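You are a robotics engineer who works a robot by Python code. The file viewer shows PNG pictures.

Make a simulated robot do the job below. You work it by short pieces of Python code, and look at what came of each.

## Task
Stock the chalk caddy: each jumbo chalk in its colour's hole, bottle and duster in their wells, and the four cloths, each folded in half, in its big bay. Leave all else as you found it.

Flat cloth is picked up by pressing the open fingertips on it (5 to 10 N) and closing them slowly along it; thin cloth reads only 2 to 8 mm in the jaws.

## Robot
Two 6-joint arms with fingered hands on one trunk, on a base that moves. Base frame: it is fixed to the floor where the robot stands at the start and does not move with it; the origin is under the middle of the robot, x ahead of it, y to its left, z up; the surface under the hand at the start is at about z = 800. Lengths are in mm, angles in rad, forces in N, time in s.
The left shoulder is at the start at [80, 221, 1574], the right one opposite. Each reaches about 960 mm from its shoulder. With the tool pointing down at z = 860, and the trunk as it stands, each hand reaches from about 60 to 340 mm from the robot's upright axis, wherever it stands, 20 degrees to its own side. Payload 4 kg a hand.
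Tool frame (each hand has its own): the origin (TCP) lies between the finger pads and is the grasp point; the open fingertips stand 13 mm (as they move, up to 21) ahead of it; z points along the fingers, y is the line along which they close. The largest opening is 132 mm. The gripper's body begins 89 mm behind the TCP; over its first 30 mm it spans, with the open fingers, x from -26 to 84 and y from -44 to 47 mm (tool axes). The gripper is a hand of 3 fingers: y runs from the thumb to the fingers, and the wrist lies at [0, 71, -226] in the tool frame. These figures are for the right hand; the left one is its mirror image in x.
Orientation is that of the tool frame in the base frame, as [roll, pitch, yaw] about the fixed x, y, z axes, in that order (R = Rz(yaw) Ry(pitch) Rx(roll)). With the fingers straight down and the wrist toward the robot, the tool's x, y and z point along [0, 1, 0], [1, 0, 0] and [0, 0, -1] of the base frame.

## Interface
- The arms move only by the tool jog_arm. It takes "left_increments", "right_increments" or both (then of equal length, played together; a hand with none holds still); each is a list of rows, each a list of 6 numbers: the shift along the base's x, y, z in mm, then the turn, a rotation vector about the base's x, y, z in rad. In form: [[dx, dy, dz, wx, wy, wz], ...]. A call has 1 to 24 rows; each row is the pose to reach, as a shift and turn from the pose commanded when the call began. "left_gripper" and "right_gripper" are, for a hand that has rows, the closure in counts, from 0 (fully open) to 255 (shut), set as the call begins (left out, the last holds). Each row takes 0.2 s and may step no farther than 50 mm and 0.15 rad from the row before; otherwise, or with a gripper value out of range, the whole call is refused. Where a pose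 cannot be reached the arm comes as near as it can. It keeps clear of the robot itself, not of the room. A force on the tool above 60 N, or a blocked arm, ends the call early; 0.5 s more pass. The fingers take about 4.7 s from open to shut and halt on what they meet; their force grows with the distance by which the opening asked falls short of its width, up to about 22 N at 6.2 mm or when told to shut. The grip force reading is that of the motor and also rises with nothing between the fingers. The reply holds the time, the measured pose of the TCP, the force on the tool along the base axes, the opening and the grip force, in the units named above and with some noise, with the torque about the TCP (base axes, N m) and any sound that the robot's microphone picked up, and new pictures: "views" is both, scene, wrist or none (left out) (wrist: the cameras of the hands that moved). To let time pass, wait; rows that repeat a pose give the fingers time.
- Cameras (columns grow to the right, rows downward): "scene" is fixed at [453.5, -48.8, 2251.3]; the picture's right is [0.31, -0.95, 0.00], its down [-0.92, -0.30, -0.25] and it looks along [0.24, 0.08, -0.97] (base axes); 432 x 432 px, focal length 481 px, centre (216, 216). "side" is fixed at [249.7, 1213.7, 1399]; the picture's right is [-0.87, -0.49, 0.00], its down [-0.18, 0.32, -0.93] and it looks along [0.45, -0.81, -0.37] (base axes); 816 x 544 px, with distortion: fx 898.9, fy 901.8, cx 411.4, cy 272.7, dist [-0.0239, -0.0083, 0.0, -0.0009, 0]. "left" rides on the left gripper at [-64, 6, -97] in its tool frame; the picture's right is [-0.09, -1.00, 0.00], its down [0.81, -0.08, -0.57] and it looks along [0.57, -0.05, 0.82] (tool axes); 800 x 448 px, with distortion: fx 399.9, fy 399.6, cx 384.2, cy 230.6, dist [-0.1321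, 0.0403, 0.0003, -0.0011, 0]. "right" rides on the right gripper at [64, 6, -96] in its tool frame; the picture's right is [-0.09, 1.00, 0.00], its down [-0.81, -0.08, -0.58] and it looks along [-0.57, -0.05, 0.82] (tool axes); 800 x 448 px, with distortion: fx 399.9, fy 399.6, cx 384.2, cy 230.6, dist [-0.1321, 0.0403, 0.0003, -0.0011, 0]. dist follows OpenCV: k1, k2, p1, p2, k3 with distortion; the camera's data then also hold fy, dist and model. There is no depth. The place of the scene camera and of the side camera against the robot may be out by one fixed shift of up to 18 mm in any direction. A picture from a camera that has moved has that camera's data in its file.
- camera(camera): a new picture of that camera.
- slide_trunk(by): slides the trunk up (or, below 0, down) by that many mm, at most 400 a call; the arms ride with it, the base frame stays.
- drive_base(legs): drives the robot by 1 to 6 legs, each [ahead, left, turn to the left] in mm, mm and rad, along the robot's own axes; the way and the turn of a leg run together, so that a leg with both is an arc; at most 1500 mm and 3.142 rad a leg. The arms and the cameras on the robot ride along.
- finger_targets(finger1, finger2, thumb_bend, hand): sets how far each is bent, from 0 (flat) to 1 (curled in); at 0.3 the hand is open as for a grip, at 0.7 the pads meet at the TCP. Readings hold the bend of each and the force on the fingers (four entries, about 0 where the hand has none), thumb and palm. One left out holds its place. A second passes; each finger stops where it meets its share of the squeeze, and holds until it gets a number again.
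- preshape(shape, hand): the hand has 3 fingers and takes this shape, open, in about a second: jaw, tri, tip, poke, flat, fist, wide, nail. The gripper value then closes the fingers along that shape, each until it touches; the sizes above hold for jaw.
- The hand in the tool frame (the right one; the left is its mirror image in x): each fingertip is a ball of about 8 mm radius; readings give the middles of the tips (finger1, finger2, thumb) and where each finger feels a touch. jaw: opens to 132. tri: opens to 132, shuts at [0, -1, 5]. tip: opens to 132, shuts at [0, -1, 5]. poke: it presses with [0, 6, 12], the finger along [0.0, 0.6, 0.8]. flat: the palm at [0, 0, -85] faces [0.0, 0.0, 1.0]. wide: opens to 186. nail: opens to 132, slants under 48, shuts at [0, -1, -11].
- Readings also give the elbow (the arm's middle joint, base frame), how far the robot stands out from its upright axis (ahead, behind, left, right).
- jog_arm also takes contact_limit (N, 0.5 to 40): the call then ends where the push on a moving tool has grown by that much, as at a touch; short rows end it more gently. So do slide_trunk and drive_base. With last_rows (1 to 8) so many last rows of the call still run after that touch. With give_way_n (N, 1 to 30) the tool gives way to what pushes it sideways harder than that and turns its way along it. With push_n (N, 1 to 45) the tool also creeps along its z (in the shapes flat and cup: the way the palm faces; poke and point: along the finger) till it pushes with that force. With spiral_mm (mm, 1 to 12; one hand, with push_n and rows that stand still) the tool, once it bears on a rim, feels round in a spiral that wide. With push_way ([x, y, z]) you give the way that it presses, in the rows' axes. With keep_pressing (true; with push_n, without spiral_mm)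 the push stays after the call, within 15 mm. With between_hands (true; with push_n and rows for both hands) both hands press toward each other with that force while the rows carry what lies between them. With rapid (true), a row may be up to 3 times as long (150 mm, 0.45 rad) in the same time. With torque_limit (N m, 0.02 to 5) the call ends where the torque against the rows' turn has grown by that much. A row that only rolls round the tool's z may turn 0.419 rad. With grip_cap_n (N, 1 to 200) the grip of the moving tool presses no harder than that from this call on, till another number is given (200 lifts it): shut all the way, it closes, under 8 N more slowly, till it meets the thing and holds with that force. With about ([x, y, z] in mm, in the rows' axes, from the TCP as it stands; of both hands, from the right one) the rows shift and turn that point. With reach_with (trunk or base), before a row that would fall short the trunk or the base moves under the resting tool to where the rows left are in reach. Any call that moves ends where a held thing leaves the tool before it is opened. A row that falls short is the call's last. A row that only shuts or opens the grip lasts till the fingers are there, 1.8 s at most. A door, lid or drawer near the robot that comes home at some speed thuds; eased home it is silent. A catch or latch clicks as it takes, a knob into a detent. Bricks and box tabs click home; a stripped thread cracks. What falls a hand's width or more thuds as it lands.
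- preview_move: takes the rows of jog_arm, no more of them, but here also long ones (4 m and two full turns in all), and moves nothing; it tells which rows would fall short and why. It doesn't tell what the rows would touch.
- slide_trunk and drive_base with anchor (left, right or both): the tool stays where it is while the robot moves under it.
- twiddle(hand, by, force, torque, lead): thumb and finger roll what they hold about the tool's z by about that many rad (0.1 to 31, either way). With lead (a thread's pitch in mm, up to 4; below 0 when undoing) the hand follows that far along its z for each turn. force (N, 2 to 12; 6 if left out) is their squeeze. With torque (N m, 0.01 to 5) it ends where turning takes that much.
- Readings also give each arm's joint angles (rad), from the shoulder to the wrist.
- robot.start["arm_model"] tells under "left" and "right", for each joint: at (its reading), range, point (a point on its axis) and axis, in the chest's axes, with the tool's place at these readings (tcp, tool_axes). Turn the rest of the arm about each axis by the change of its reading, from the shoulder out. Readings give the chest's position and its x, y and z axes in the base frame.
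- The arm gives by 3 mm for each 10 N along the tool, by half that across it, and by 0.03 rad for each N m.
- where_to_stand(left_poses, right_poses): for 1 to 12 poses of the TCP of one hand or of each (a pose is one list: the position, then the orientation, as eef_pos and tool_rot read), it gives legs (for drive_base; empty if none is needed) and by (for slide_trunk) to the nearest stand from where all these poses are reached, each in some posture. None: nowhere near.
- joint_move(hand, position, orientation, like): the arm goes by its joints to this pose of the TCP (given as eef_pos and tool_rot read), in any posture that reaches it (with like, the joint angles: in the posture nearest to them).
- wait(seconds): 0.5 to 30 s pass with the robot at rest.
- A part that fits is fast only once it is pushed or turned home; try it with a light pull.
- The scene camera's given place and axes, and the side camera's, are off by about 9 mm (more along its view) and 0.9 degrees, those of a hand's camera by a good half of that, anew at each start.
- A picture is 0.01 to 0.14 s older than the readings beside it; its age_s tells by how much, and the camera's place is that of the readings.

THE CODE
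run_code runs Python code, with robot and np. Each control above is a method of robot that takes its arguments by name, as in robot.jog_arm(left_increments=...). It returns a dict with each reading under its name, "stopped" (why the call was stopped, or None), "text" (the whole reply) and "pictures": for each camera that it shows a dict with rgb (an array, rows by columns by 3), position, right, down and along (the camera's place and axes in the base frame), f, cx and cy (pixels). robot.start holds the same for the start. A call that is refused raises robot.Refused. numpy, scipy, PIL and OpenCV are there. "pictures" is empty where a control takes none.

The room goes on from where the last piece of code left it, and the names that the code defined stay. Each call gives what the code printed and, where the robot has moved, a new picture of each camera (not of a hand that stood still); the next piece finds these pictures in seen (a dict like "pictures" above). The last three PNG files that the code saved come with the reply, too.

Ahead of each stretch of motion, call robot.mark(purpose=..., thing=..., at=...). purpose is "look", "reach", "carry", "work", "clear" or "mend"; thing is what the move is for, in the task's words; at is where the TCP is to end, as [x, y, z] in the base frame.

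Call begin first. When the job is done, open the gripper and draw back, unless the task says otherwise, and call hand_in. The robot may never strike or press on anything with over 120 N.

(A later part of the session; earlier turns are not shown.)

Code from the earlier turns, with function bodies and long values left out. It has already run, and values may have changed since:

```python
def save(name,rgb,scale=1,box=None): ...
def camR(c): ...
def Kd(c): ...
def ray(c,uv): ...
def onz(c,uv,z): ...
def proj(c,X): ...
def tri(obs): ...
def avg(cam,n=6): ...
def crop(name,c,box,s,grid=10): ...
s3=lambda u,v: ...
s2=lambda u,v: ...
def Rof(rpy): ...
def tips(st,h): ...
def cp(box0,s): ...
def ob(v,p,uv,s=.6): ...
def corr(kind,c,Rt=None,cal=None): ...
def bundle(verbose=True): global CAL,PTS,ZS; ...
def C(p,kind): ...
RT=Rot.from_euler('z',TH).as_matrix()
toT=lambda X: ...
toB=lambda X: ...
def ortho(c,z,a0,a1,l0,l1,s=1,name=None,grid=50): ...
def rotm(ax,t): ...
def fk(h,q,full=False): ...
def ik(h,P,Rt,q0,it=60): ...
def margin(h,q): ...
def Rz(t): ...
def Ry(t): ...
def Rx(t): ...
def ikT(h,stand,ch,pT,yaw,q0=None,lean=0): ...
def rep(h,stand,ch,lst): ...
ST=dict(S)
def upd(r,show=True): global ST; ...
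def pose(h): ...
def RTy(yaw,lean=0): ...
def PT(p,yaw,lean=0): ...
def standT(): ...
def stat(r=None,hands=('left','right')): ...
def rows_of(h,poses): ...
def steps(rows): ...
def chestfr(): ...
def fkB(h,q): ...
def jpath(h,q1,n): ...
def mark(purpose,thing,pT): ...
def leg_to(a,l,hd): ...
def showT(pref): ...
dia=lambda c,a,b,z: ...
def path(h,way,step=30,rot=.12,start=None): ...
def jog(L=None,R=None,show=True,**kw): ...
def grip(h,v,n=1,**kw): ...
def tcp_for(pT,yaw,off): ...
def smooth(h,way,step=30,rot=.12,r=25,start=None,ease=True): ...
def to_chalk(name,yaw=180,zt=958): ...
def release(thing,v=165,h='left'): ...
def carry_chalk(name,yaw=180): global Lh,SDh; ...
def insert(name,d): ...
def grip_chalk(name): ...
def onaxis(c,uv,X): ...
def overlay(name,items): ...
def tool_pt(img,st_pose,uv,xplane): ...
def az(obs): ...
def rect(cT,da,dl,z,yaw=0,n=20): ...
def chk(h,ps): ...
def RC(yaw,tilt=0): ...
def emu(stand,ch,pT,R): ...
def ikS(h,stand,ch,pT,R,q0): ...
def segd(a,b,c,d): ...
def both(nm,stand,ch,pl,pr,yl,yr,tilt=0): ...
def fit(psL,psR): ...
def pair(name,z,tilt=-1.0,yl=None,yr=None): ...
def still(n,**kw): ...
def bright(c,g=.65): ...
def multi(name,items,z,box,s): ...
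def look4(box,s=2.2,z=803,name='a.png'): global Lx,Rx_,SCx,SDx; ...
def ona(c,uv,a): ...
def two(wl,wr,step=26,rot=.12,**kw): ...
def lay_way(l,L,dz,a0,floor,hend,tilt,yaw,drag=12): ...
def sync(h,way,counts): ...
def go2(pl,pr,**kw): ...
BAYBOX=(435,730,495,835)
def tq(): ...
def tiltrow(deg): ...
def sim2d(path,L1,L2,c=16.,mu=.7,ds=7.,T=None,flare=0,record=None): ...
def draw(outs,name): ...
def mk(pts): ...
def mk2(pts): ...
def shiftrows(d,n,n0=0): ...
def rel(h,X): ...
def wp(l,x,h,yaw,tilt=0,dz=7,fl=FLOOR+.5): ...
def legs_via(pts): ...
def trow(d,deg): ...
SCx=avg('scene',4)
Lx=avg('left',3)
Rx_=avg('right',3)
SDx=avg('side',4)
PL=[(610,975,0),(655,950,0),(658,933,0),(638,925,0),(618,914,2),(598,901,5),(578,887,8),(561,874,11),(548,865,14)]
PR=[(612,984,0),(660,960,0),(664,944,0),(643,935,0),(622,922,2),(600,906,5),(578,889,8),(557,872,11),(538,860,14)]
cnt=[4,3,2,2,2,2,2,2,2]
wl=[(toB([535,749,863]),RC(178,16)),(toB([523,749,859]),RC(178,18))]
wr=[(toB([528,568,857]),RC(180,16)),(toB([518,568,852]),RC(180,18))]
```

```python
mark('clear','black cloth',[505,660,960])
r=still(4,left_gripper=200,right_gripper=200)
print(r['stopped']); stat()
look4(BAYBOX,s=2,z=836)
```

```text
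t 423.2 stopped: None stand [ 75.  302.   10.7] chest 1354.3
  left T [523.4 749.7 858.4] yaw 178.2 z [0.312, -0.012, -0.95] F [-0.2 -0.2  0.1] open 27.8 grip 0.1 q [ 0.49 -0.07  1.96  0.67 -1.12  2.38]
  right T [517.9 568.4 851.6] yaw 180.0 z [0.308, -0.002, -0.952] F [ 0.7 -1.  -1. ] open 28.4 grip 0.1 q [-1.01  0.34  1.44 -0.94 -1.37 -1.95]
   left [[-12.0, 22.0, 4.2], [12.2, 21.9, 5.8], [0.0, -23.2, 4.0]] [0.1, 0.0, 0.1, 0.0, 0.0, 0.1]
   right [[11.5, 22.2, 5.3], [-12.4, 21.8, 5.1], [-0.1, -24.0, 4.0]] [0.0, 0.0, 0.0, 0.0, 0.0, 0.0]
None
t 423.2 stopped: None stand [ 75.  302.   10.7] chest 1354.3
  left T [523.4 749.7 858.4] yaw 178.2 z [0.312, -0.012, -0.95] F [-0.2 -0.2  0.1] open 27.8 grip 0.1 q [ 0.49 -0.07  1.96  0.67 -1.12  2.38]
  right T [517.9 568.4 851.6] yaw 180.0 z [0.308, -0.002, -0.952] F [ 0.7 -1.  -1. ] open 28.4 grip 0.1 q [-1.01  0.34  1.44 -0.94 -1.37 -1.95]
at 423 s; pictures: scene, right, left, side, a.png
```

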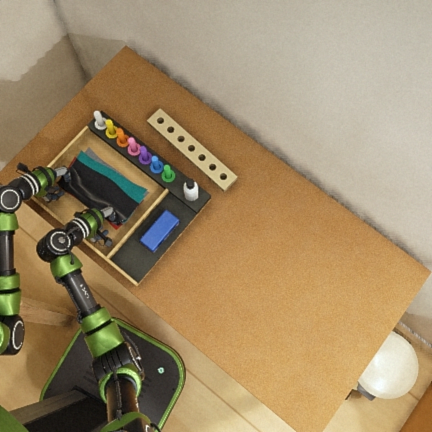

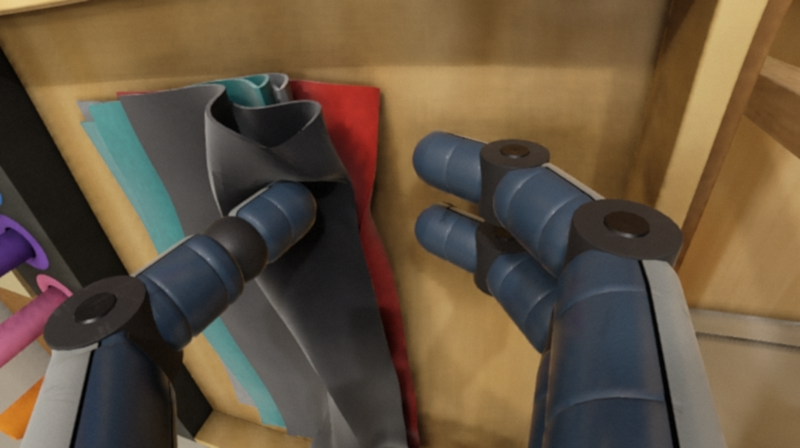

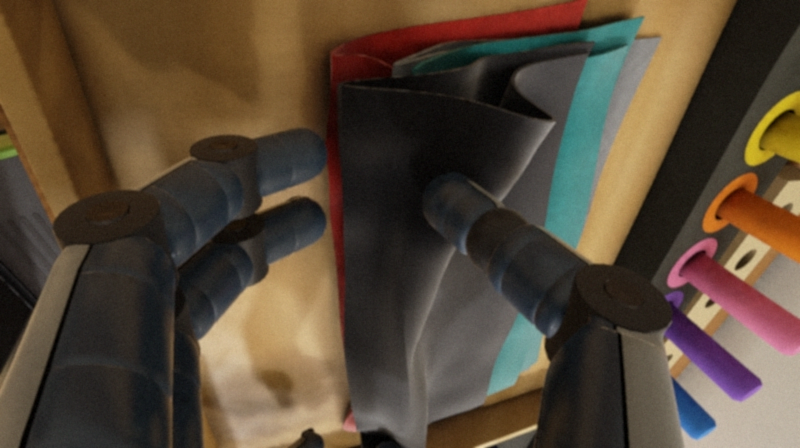

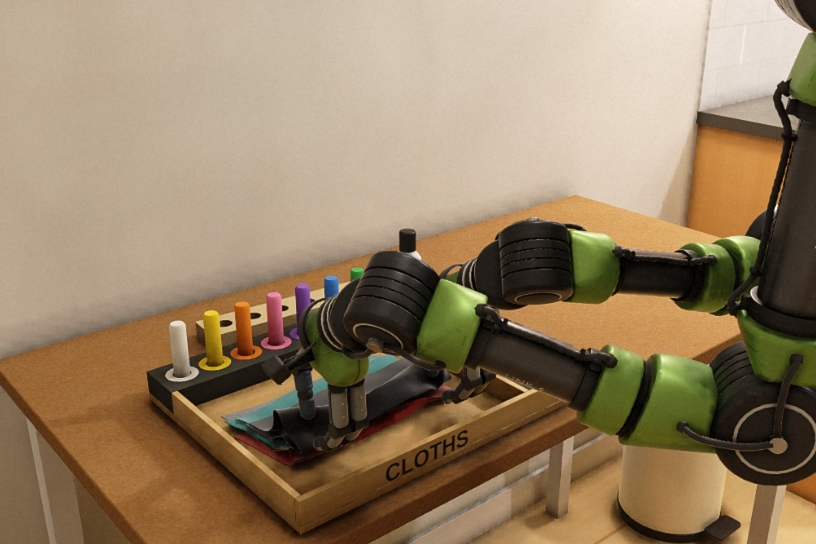

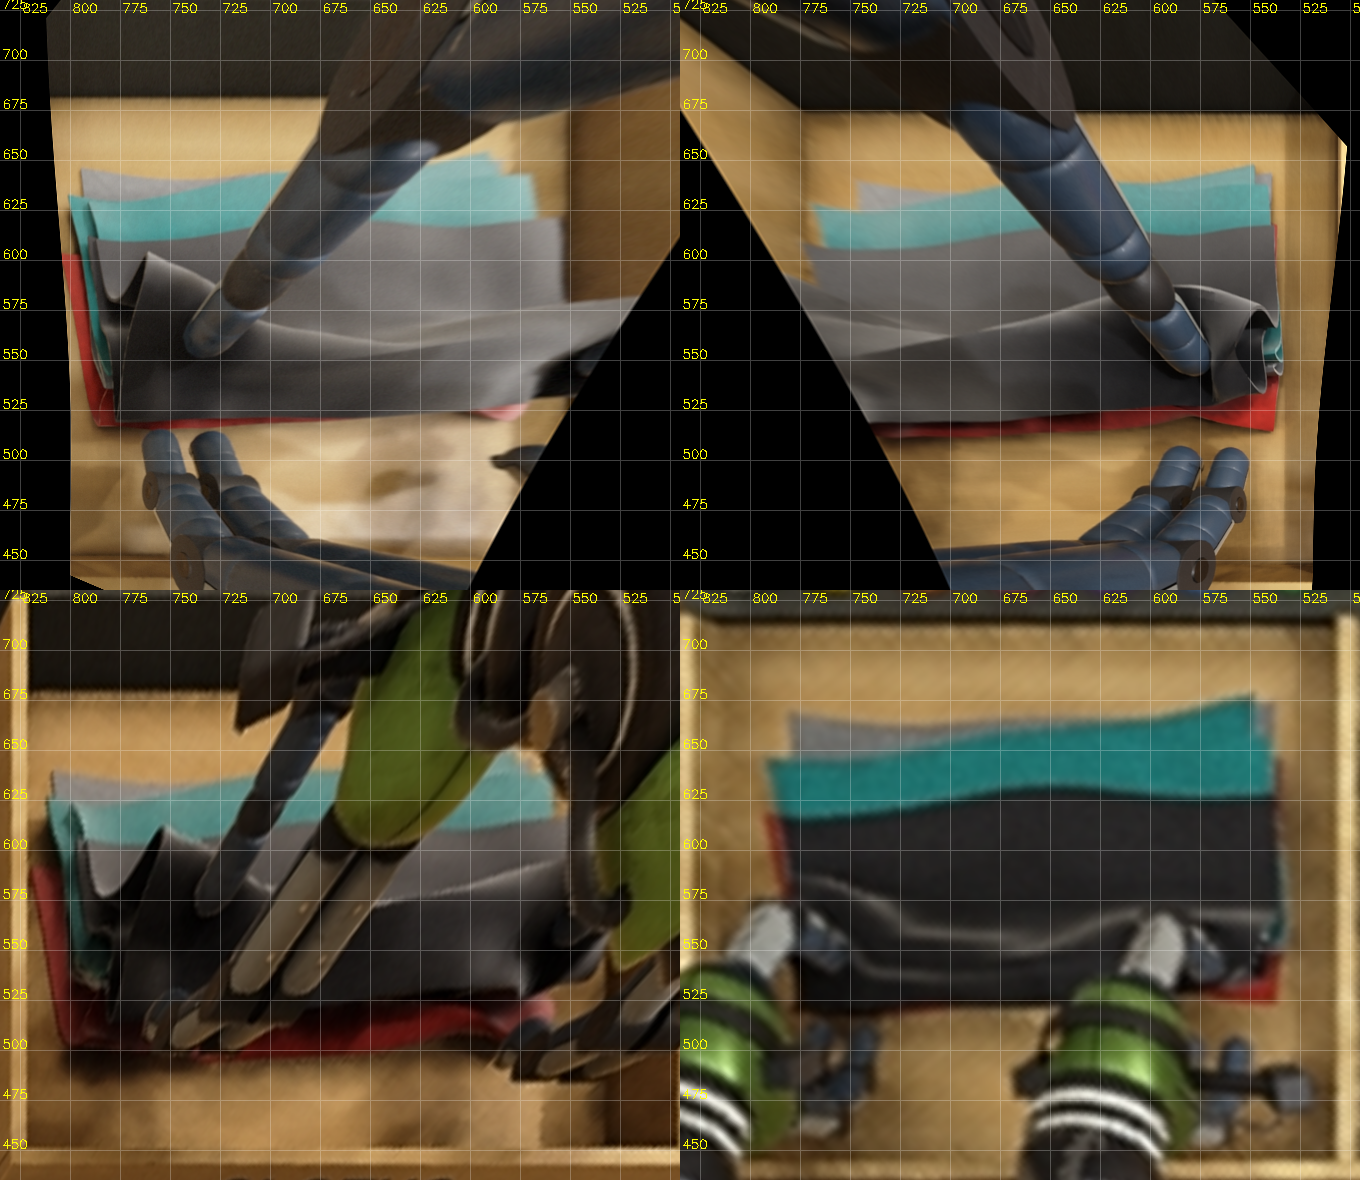

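```python
crop('a.png',bright(Rx_,.6),(60,50,440,330),3.2,20)
crop('b.png',bright(Lx,.6),(300,0,680,448),2.4,20)
crop('c.png',bright(SDx,.6),(210,340,470,480),5,20)
```

```text
at 423 s; pictures: a.png, b.png, c.png
```

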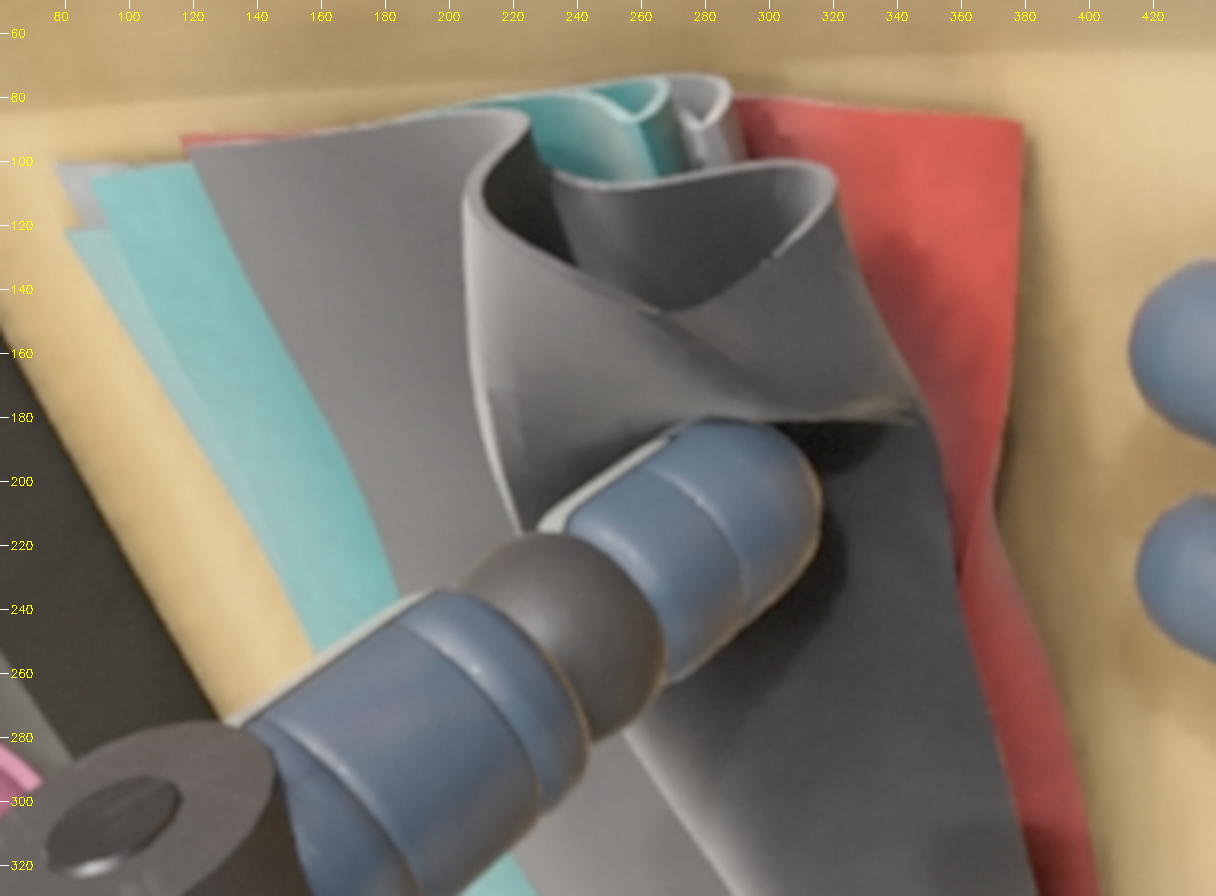

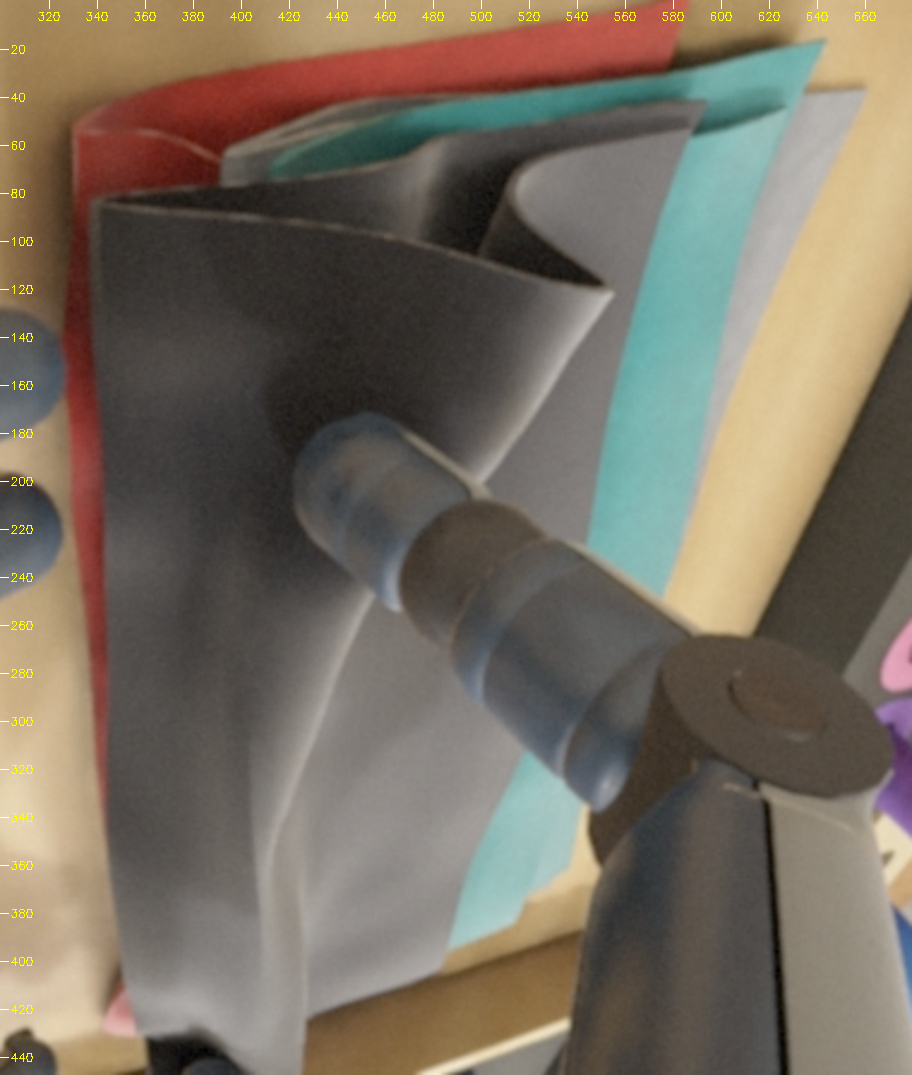

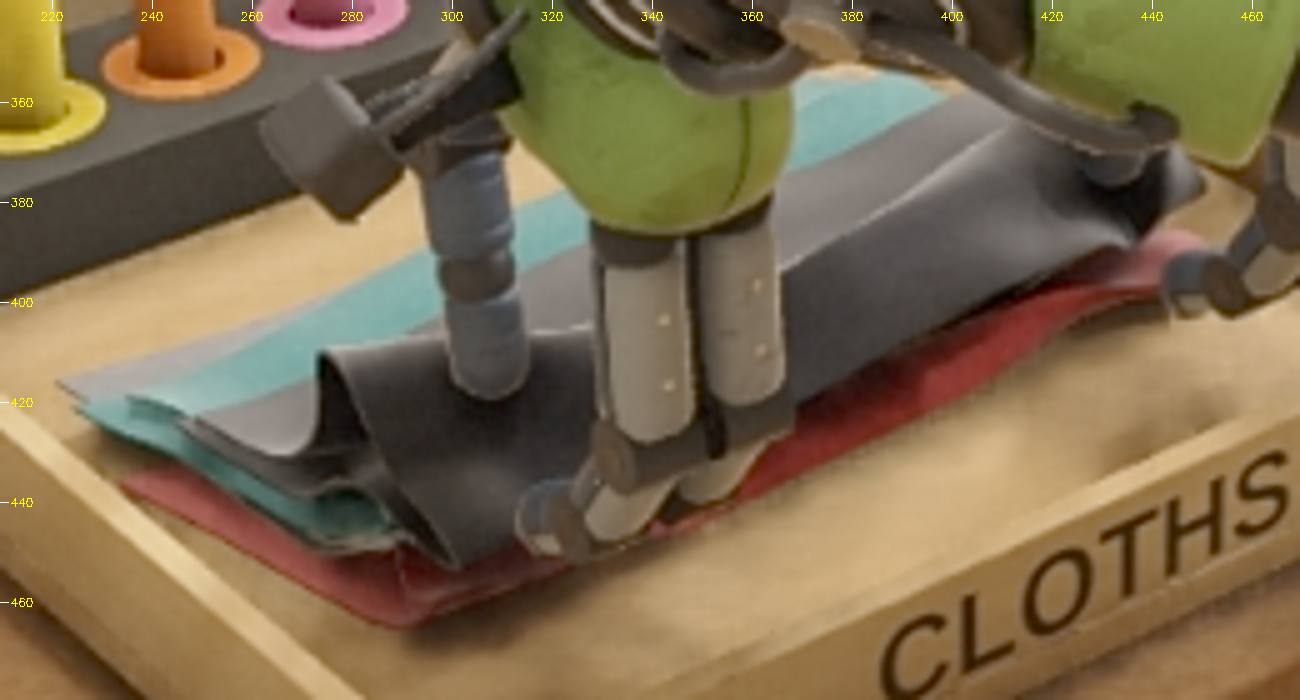

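```python
cl,cr,cs,cc=C(Lx,'left'),C(Rx_,'right'),C(SDx,'side'),C(SCx,'scene')
P={'apex':((555,121),(274,410)),'fold':((339,84),(300.5,452.5)),'topcorner':((588,53),(247,424)),'botcorner':((594,42),(245,424.5)),
   'humpbase':((515,76),(268,431)),'botbump':((478,61),(280,435.5)),'redfold':((331,53),(289,464.5)),'tealcorner':((643,17),(225,421)),'greycorner':((660,38),(221,416)),'greyfold':((392,65),(288,449))}
for k,(u,v) in P.items():
    X,e=tri([(cl,u),(cs,v)]);print(k,np.round(toT(X),1),e)
for h in('left','right'):
    p,R=pose(h)
    print(h,[np.round(toT(p+R@np.array(t)),1) for t in ST[h+'_fingertips']])
# right end: rays
for k,u in {'topcorner':(120,96),'neck':(224,87),'over':(206,110),'top':(265,147),'fold':(320,105),'bot':(240,107),'dentfold':(346,180),'redfold':(379,88)}.items():
    print(k,[np.round(toT(onz(cr,u,z)),0)[:2].tolist() for z in(820,830,840,850,860,870)])
for k,u in {'foldR':(451,376),'dentfold':(436,389),'ridgeR':(412,366),'ridge mid':(380,388),'ridge mid2':(366,394)}.items():
    print('side',k,[np.round(toT(onz(cs,u,z)),0)[:2].tolist() for z in(820,830,840,850,860,870)])
crop('a.png',bright(SCx,.55),(50,135,160,240),10,10)
```

```text
apex [589.4 767.3 850.9] [array([-1.4,  1. ]), array([-0.5, -0.1])]
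fold [520.8 776.2 832. ] [array([ 0.5, -1.2]), array([ 0.3, -0.1])]
topcorner [623.8 784.5 822.8] [array([-0.9,  0.3]), array([-0.2, -0.2])]
botcorner [621.4 789.1 825.6] [array([-3. ,  0.9]), array([-0.7, -0.6])]
humpbase [588.3 776.4 826.8] [array([ 1.1, -0.9]), array([0.4, 0.1])]
botbump [562.8 780.6 835.6] [array([-8.5,  8.4]), array([-3.2, -0.5])]
redfold [522.4 786.4 820.8] [array([  5.6, -11.9]), array([ 3.7, -0.7])]
tealcorner [649.4 799.7 821.1] [array([-1.8,  0.2]), array([-0.3, -0.4])]
greycorner [676.1 791.1 812.3] [array([-1.4,  0. ]), array([-0.3, -0.4])]
greyfold [538.4 781.1 829.6] [array([ 0.8, -1.3]), array([ 0.4, -0. ])]
left [array([504.2, 762.3, 847.5]), array([504. , 738.1, 846.1]), array([546.6, 749. , 861.8])]
right [array([498.4, 556.9, 839.8]), array([498.7, 580.8, 840. ]), array([542. , 568.5, 855.2])]
topcorner [[638.0, 543.0], [625.0, 540.0], [611.0, 537.0], [597.0, 534.0], [584.0, 532.0], [570.0, 529.0]]
neck [[581.0, 541.0], [572.0, 539.0], [563.0, 536.0], [554.0, 533.0], [546.0, 531.0], [537.0, 528.0]]
over [[593.0, 550.0], [583.0, 547.0], [573.0, 543.0], [563.0, 540.0], [554.0, 536.0], [544.0, 533.0]]
top [[569.0, 565.0], [562.0, 560.0], [554.0, 556.0], [546.0, 551.0], [538.0, 546.0], [530.0, 542.0]]
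fold [[542.0, 549.0], [537.0, 545.0], [531.0, 542.0], [526.0, 539.0], [520.0, 536.0], [515.0, 532.0]]
bot [[576.0, 549.0], [568.0, 546.0], [559.0, 542.0], [551.0, 539.0], [543.0, 536.0], [534.0, 533.0]]
dentfold [[537.0, 577.0], [532.0, 572.0], [527.0, 566.0], [522.0, 560.0], [517.0, 555.0], [512.0, 549.0]]
redfold [[521.0, 543.0], [517.0, 540.0], [513.0, 538.0], [509.0, 535.0], [506.0, 532.0], [502.0, 529.0]]
side foldR [[560.0, 518.0], [547.0, 530.0], [533.0, 543.0], [520.0, 555.0], [506.0, 568.0], [493.0, 580.0]]
side dentfold [[547.0, 555.0], [534.0, 567.0], [521.0, 579.0], [507.0, 591.0], [494.0, 603.0], [481.0, 614.0]]
side ridgeR [[614.0, 539.0], [600.0, 551.0], [585.0, 563.0], [571.0, 575.0], [556.0, 587.0], [542.0, 600.0]]
side ridge mid [[595.0, 608.0], [581.0, 619.0], [567.0, 630.0], [552.0, 641.0], [538.0, 652.0], [524.0, 663.0]]
side ridge mid2 [[594.0, 631.0], [580.0, 642.0], [566.0, 652.0], [552.0, 663.0], [538.0, 673.0], [524.0, 684.0]]
at 423 s; pictures: a.png
```

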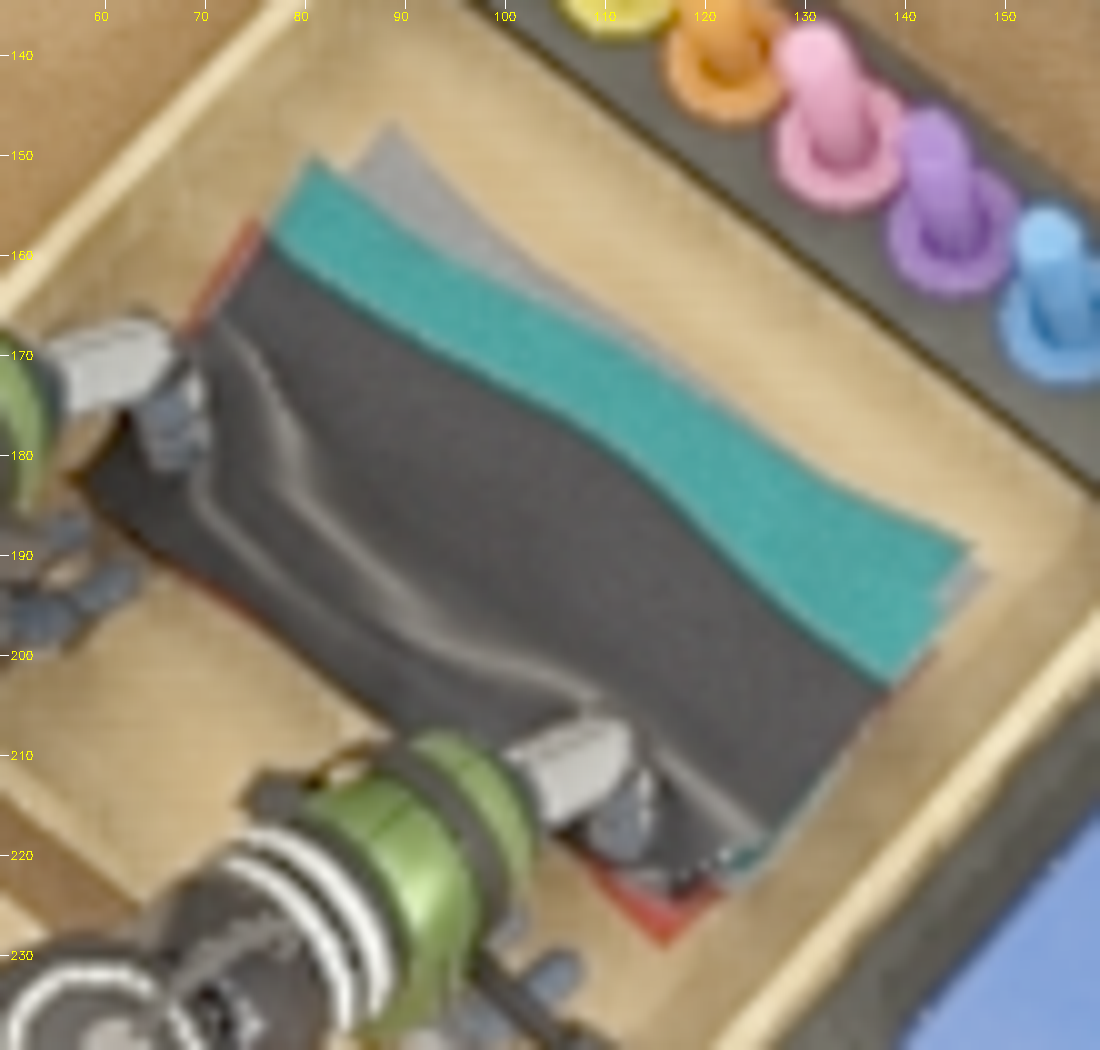

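```python
TH=np.array([0,-23.6,4.0])
def thw(a,l,z,tilt,yaw=180):
    R=RC(yaw,tilt); return (toB([a,l,z])-R@TH,R)
wl=[thw(552,747,880,4,179),thw(590,744,880,-11),thw(600,742,866,-12),thw(597,742,849,-12)]
wr=[thw(546,570,882,4),thw(590,575,884,-11),thw(601,578,868,-12),thw(598,578,850,-12)]
cnt=[3,3,1,2]
pl,pr=sync('left',wl,cnt),sync('right',wr,cnt)
wl2=[thw(555,742,851,-12),thw(525,742,848,-12),thw(506,742,845,-12)]
wr2=[thw(555,578,853,-12),thw(525,578,849,-12),thw(506,578,845,-12)]
PL,PR=sync('left',wl+wl2,cnt+[6,4,3]),sync('right',wr+wr2,cnt+[6,4,3])
print(len(PL))
print(robot.preview_move(left_increments=rows_of('left',PL),right_increments=rows_of('right',PR))['text'])
for P_ in(PL,PR):
    for p,R in P_[::2]: print(np.round(toT(p)),'finger',np.round(toT(p+R@np.array([0,22,5]))),'wrist',np.round(toT(p+R@np.array([0,71,-226]))))
```

```text
22
every row is in reach
left fingertips at the last pose, as now bent (base frame): [[699.0, 541.0, 854.0], [690.0, 519.0, 853.0], [737.0, 514.0, 845.0]]
right fingertips at the last pose, as now bent (base frame): [[632.0, 366.0, 854.0], [641.0, 388.0, 854.0], [679.0, 361.0, 845.0]]
[525. 749. 866.] finger [505. 749. 856.] wrist [ 403.  753. 1070.]
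[528. 747. 882.] finger [507. 748. 876.] wrist [ 442.  749. 1103.]
[554. 745. 886.] finger [532. 745. 884.] wrist [ 507.  746. 1119.]
[578. 742. 875.] finger [555. 742. 875.] wrist [ 555.  742. 1111.]
[575. 742. 858.] finger [552. 742. 858.] wrist [ 552.  742. 1094.]
[561. 742. 858.] finger [538. 742. 858.] wrist [ 538.  742. 1094.]
[547. 742. 859.] finger [524. 742. 859.] wrist [ 524.  742. 1095.]
[533. 742. 860.] finger [510. 742. 860.] wrist [ 510.  742. 1096.]
[518. 742. 858.] finger [495. 742. 858.] wrist [ 495.  742. 1094.]
[503. 742. 857.] finger [480. 742. 857.] wrist [ 480.  742. 1093.]
[490. 742. 855.] finger [468. 742. 855.] wrist [ 468.  742. 1091.]
[519. 569. 863.] finger [499. 569. 853.] wrist [ 398.  569. 1066.]
[522. 570. 884.] finger [501. 570. 878.] wrist [ 436.  570. 1105.]
[552. 573. 890.] finger [530. 573. 887.] wrist [ 505.  573. 1122.]
[579. 578. 877.] finger [556. 578. 877.] wrist [ 556.  578. 1113.]
[576. 578. 859.] finger [553. 578. 859.] wrist [ 553.  578. 1095.]
[561. 578. 860.] finger [539. 578. 860.] wrist [ 539.  578. 1096.]
[547. 578. 861.] finger [525. 578. 861.] wrist [ 525.  578. 1097.]
[533. 578. 862.] finger [510. 578. 862.] wrist [ 510.  578. 1098.]
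[518. 578. 860.] finger [495. 578. 860.] wrist [ 495.  578. 1096.]
[503. 578. 858.] finger [480. 578. 858.] wrist [ 480.  578. 1094.]
[490. 578. 855.] finger [468. 578. 855.] wrist [ 468.  578. 1091.]
at 423 s; pictures: scene, side
```

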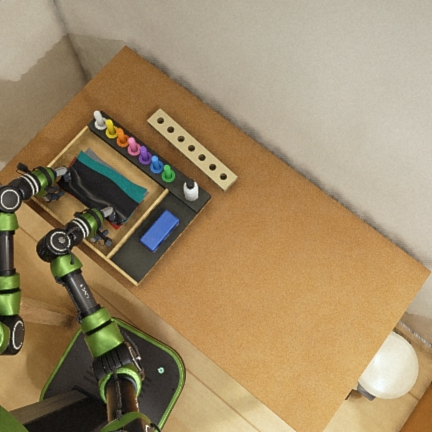

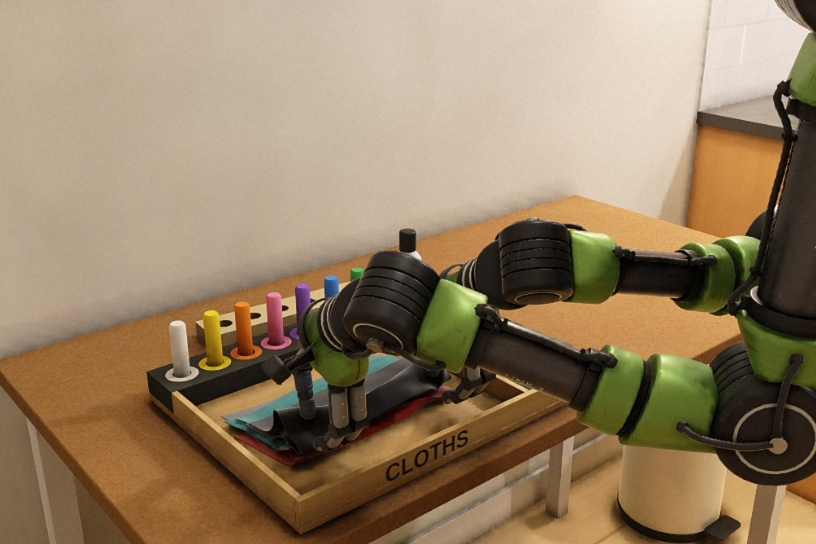

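```python
mark('work','black cloth',[484,660,854])
r=go2(sync('left',wl[:2],[3,3]),sync('right',wr[:2],[3,3]))
look4(BAYBOX,s=2,z=836)
crop('c.png',bright(SDx,.6),(210,340,470,480),5,20)
```

```text
Traceback (most recent call last):
  File "code145", line 2, in <module>
    r=go2(sync('left',wl[:2],[3,3]),sync('right',wr[:2],[3,3]))
  File "code71", line 22, in go2
    return jog(pl,pr,**kw)
  File "code13", line 20, in jog
    if show: stat(r,[h for h,x in(('left',L),('right',R)) if x is not None])
             ~~~~^^^^^^^^^^^^^^^^^^^^^^^^^^^^^^^^^^^^^^^^^^^^^^^^^^^^^^^^^^^
  File "code9", line 15, in stat
    print('t',ST['time_s'],'stopped:',(r or ST).get('stopped'),'stand',np.round(standT(),1),'chest',ST['chest position'][2])
                                                                       ~~~~~~~~^^^^^^^^^^^^
ValueError: setting an array element with a sequence. The requested array has an inhomogeneous shape after 1 dimensions. The detected shape was (3,) + inhomogeneous part.
at 425 s; pictures: scene, right, left, side
```

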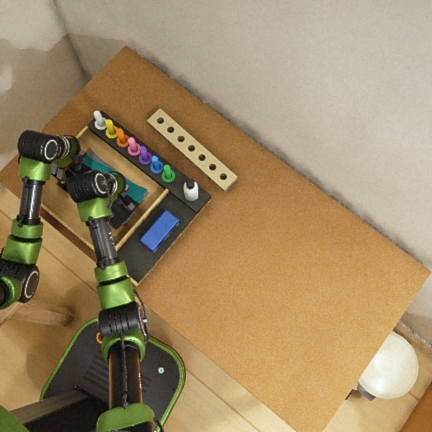

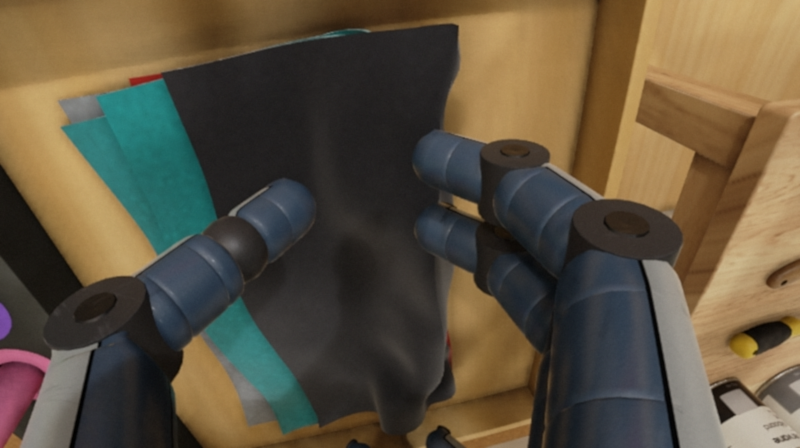

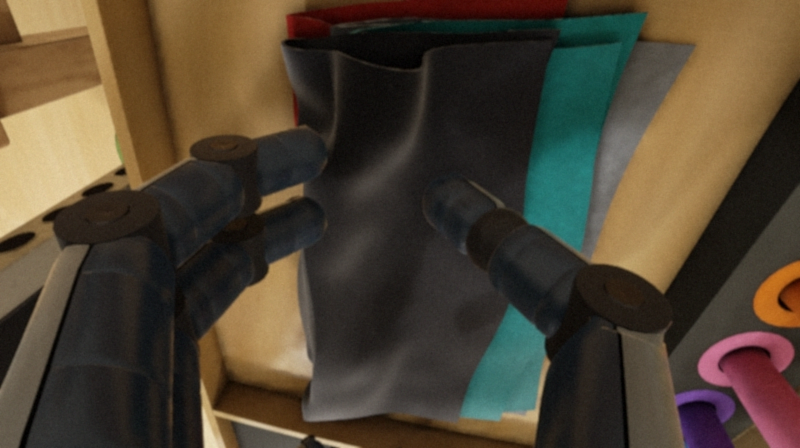

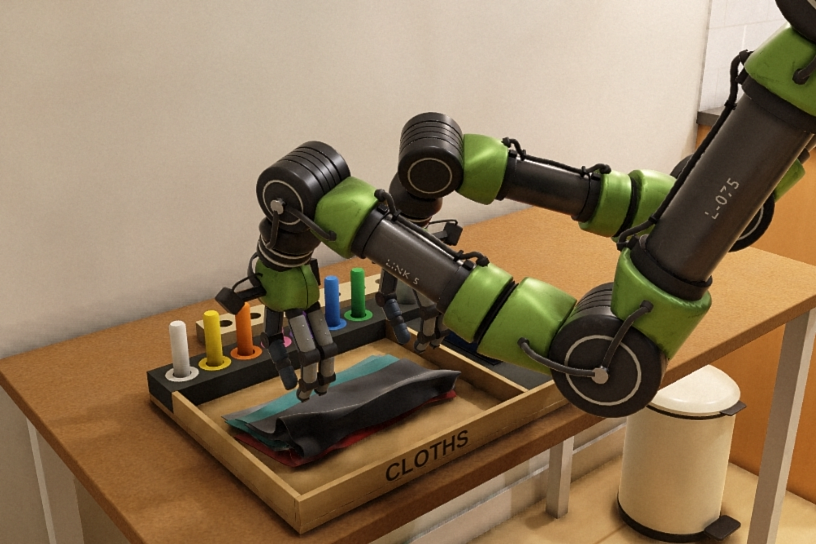

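```python
THUMB=TH.copy(); TH=np.arctan2(RT[1,0],RT[0,0]); print(np.degrees(TH))
def thw(a,l,z,tilt,yaw=180):
    R=RC(yaw,tilt); return (toB([a,l,z])-R@THUMB,R)
stat()
look4(BAYBOX,s=2,z=830)
crop('b.png',bright(Lx,.6),(260,0,720,448),2.4,20)
crop('c.png',bright(SDx,.6),(210,340,470,480),5,20)
```

```text
-20.769908189924735
t 425.2 stopped: None stand [ 74.9 302.   10.7] chest 1354.4
  left T [567.2 744.  888.7] yaw 179.6 z [-0.192, 0.001, -0.981] F [-0.4  0.6  0.7] open 27.8 grip 0.1 q [ 0.27  0.31  1.71  0.22 -1.57  2.73]
  right T [567.  575.4 892.6] yaw 180.0 z [-0.191, 0.002, -0.982] F [-0.4  0.1 -0.8] open 28.4 grip 0.0 q [-0.76  0.61  1.24 -0.4  -1.54 -2.25]
at 425 s; pictures: a.png, b.png, c.png
```

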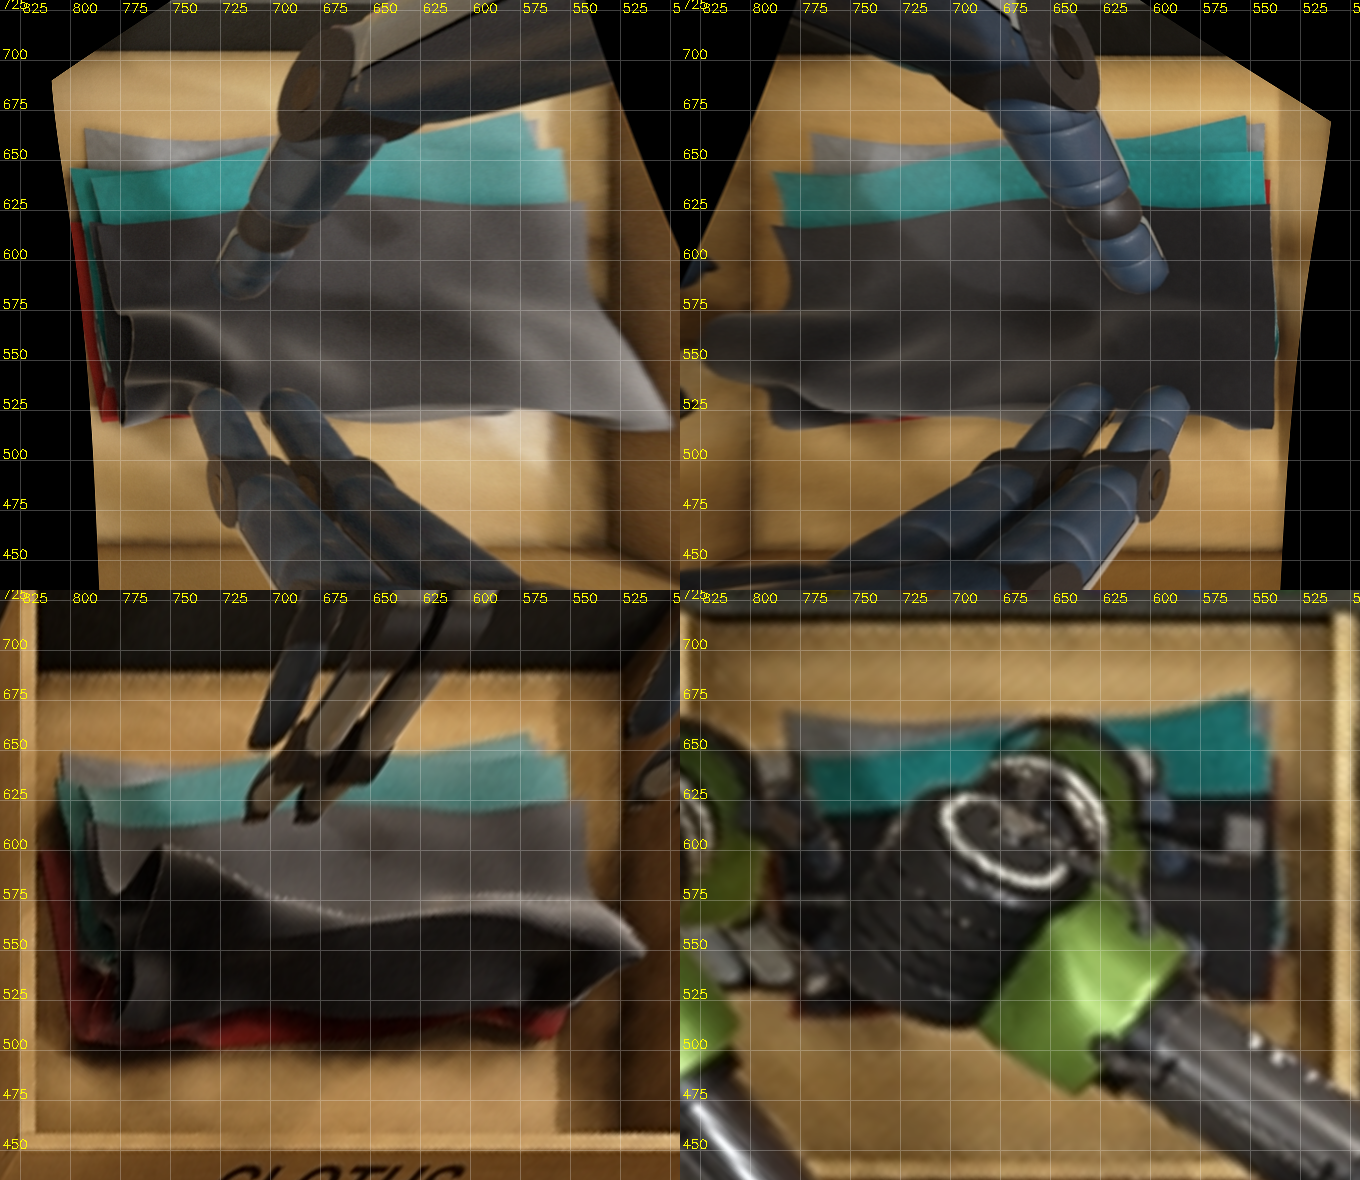

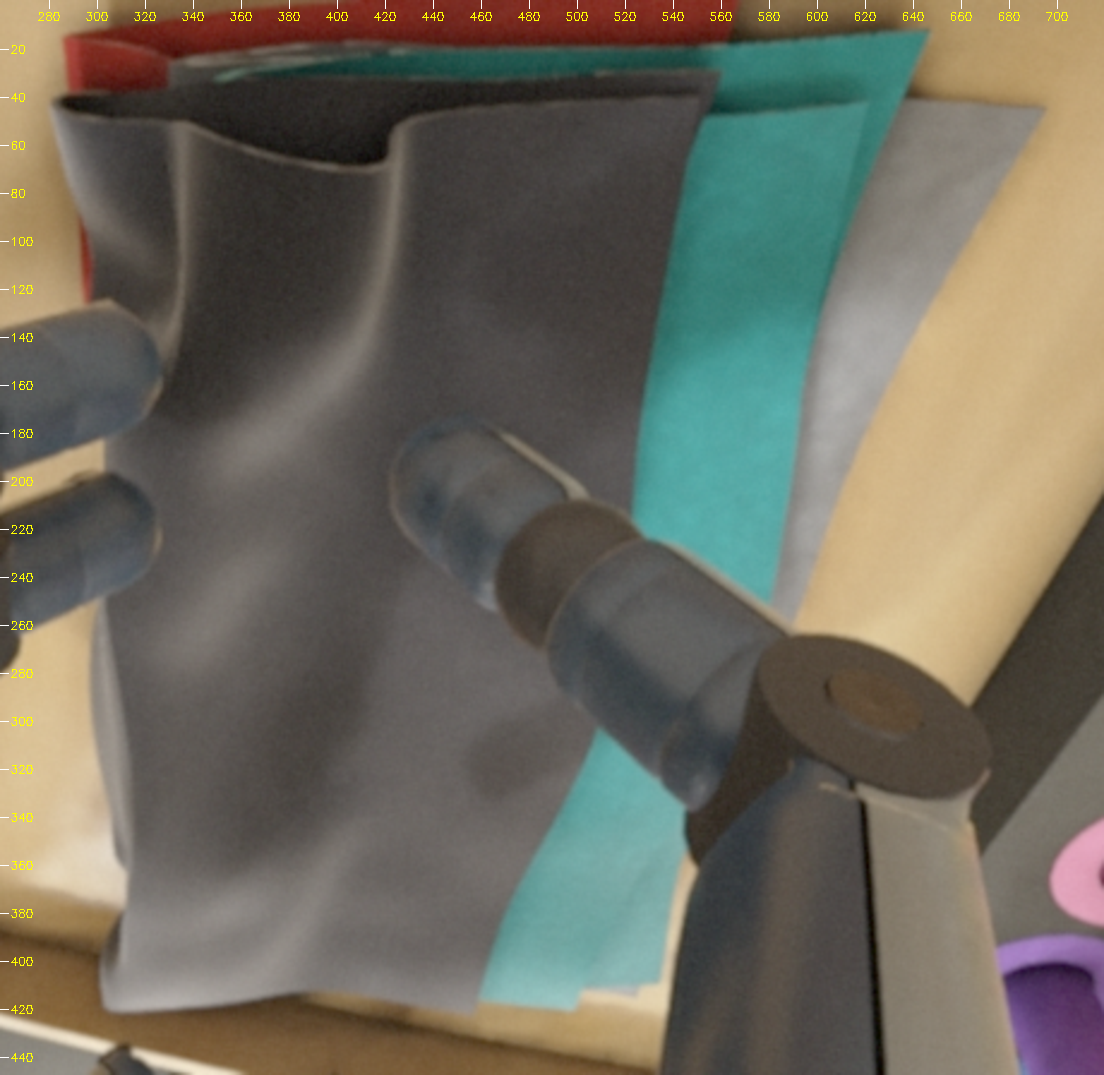

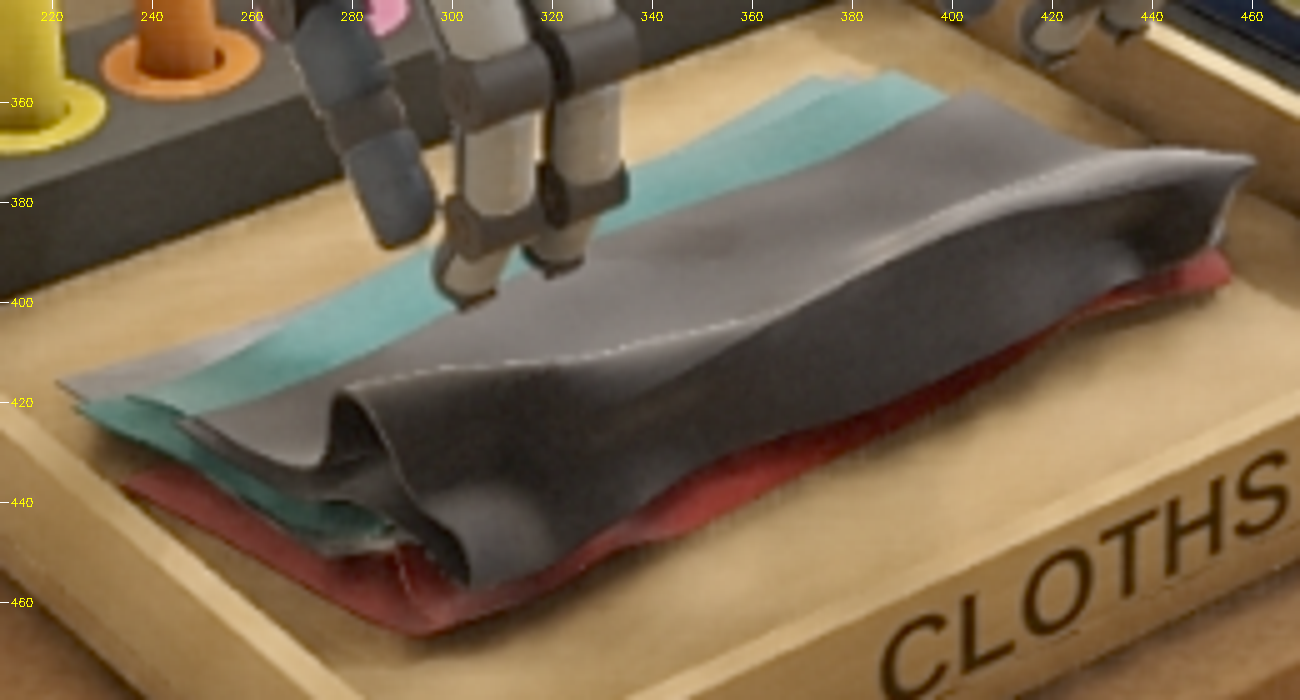

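```python
cl,cr,cs,cc=C(Lx,'left'),C(Rx_,'right'),C(SDx,'side'),C(SCx,'scene')
P={'apex':((415,68),(278,418)),'fold':((283,42),(303.5,457)),'knee':((338,50),(294,440)),'topcorner':((551,38),(247,424)),'botcorner':((559,29),(245,424.5)),
   'humpbase':((428,49),(271,433)),'Rfoldtop':((305,419),(460,371.5)),'Rcorner':((458,421),(404,357.5))}
for k,(u,v) in P.items():
    X,e=tri([(cl,u),(cs,v)]);print(k,np.round(toT(X),1),e)
for k,(u,v) in {'Rfoldtop':((458,25),(460,371.5)),'Rcorner':((163,73),(404,357.5))}.items():
    X,e=tri([(cr,u),(cs,v)]);print(k,np.round(toT(X),1),e)
crop('a.png',bright(Rx_,.6),(40,0,500,448),2.4,20)
```

```text
apex [571.9 773.3 850.2] [array([-1.4,  2.5]), array([-0.8,  0.3])]
fold [517.  774.5 827.7] [array([ 0.8, -2. ]), array([ 0.7, -0.3])]
knee [541.2 773.1 835.9] [array([-1.6,  3.3]), array([-1.1,  0.5])]
topcorner [617.8 787.2 826.5] [array([ 0.5, -0.6]), array([ 0.2, -0. ])]
botcorner [619.4 789.8 826. ] [array([-1.2,  1.3]), array([-0.5,  0. ])]
humpbase [575.1 779.2 832.2] [array([ 2.1, -3.6]), array([ 1.2, -0.4])]
Rfoldtop [524.7 535.4 847.5] [array([ 0., -0.]), array([ 0., -0.])]
Rcorner [631.  538.8 826. ] [array([-0. , -0.2]), array([ 0. , -0.1])]
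Rfoldtop [522.7 536.8 848.8] [array([-0.7,  1. ]), array([ 0.3, -0. ])]
Rcorner [628.4 541.  827.7] [array([-0. ,  0.1]), array([0., 0.])]
at 425 s; pictures: a.png
```

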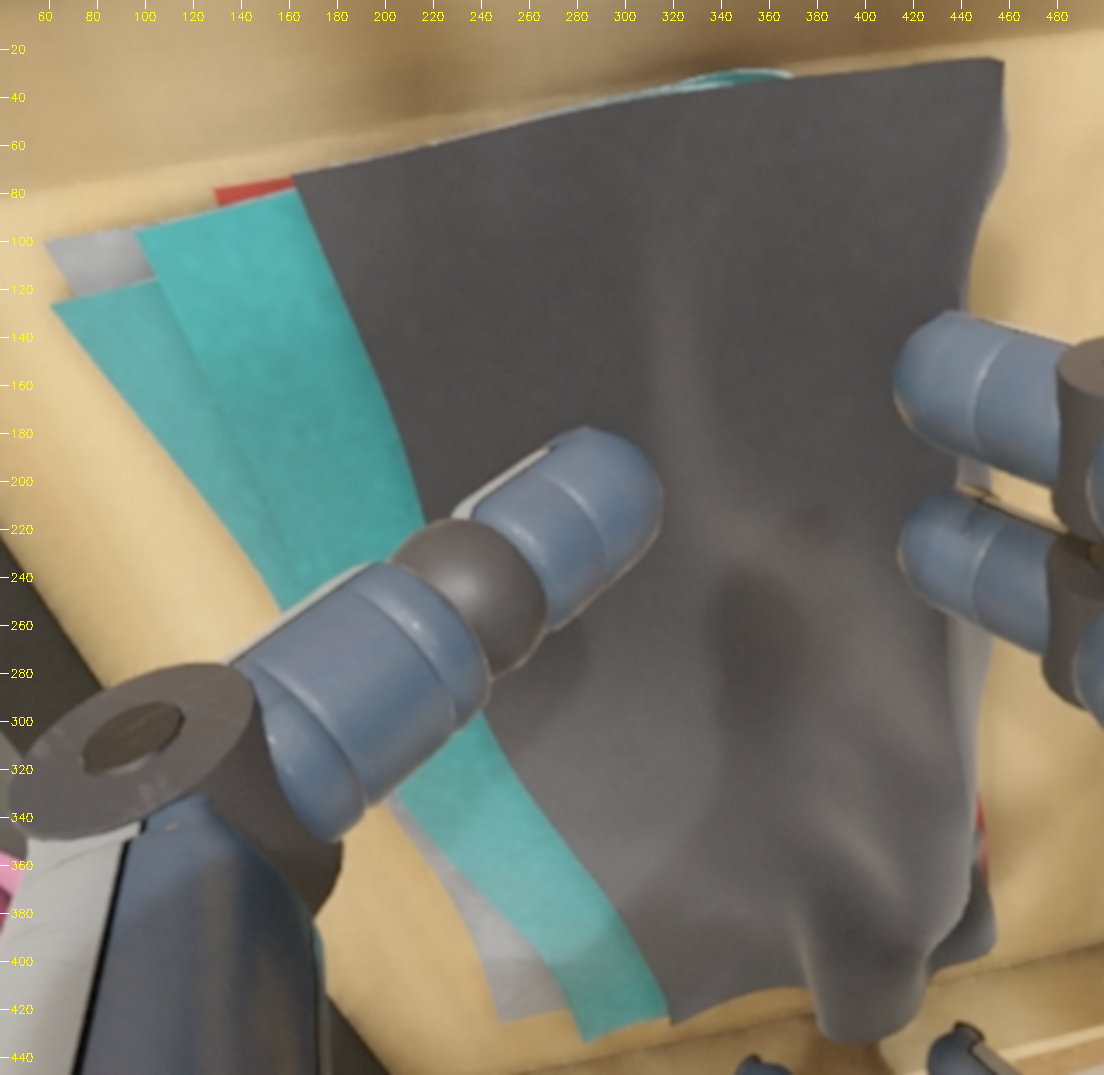

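```python
mark('clear','black cloth',[385,570,1010])
wl=[(toB([545,740,945]),RC(180,-6)),(toB([385,705,1010]),RC(180,8))]
wr=[(toB([545,565,948]),RC(180,-6)),(toB([385,440,1010]),RC(180,8))]
r=two(wl,wr,step=28,left_gripper=0,right_gripper=0)
print(r['stopped'])
SCx=avg('scene',8);SDx=avg('side',5)
ortho(C(SCx,'scene'),830,420,800,365,850,2.4,'a.png',25)
crop('b.png',SDx,(130,210,600,544),2.8,0)
```

```text
Traceback (most recent call last):
  File "code148", line 4, in <module>
    r=two(wl,wr,step=28,left_gripper=0,right_gripper=0)
  File "code69", line 6, in two
    assert pv.startswith('every row is in reach'),pv
           ~~~~~~~~~~~~~^^^^^^^^^^^^^^^^^^^^^^^^^
AssertionError: left hand would fall short: row 11 (row 11: joint 3 at its end (1 is at the shoulder); short by 6.0 mm and 0.0 rad; the last pose is in reach with the trunk moved by 50.0 mm; with reach_with the robot looks for a place from which the rows are in reach)
left fingertips at the last pose, as now bent (base frame): [[595.0, 541.0, 1002.0], [587.0, 518.0, 1001.0], [633.0, 514.0, 1009.0]]
right fingertips at the last pose, as now bent (base frame): [[493.0, 271.0, 1002.0], [501.0, 293.0, 1002.0], [539.0, 266.0, 1010.0]]
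at 425 s; pictures: scene, side
```

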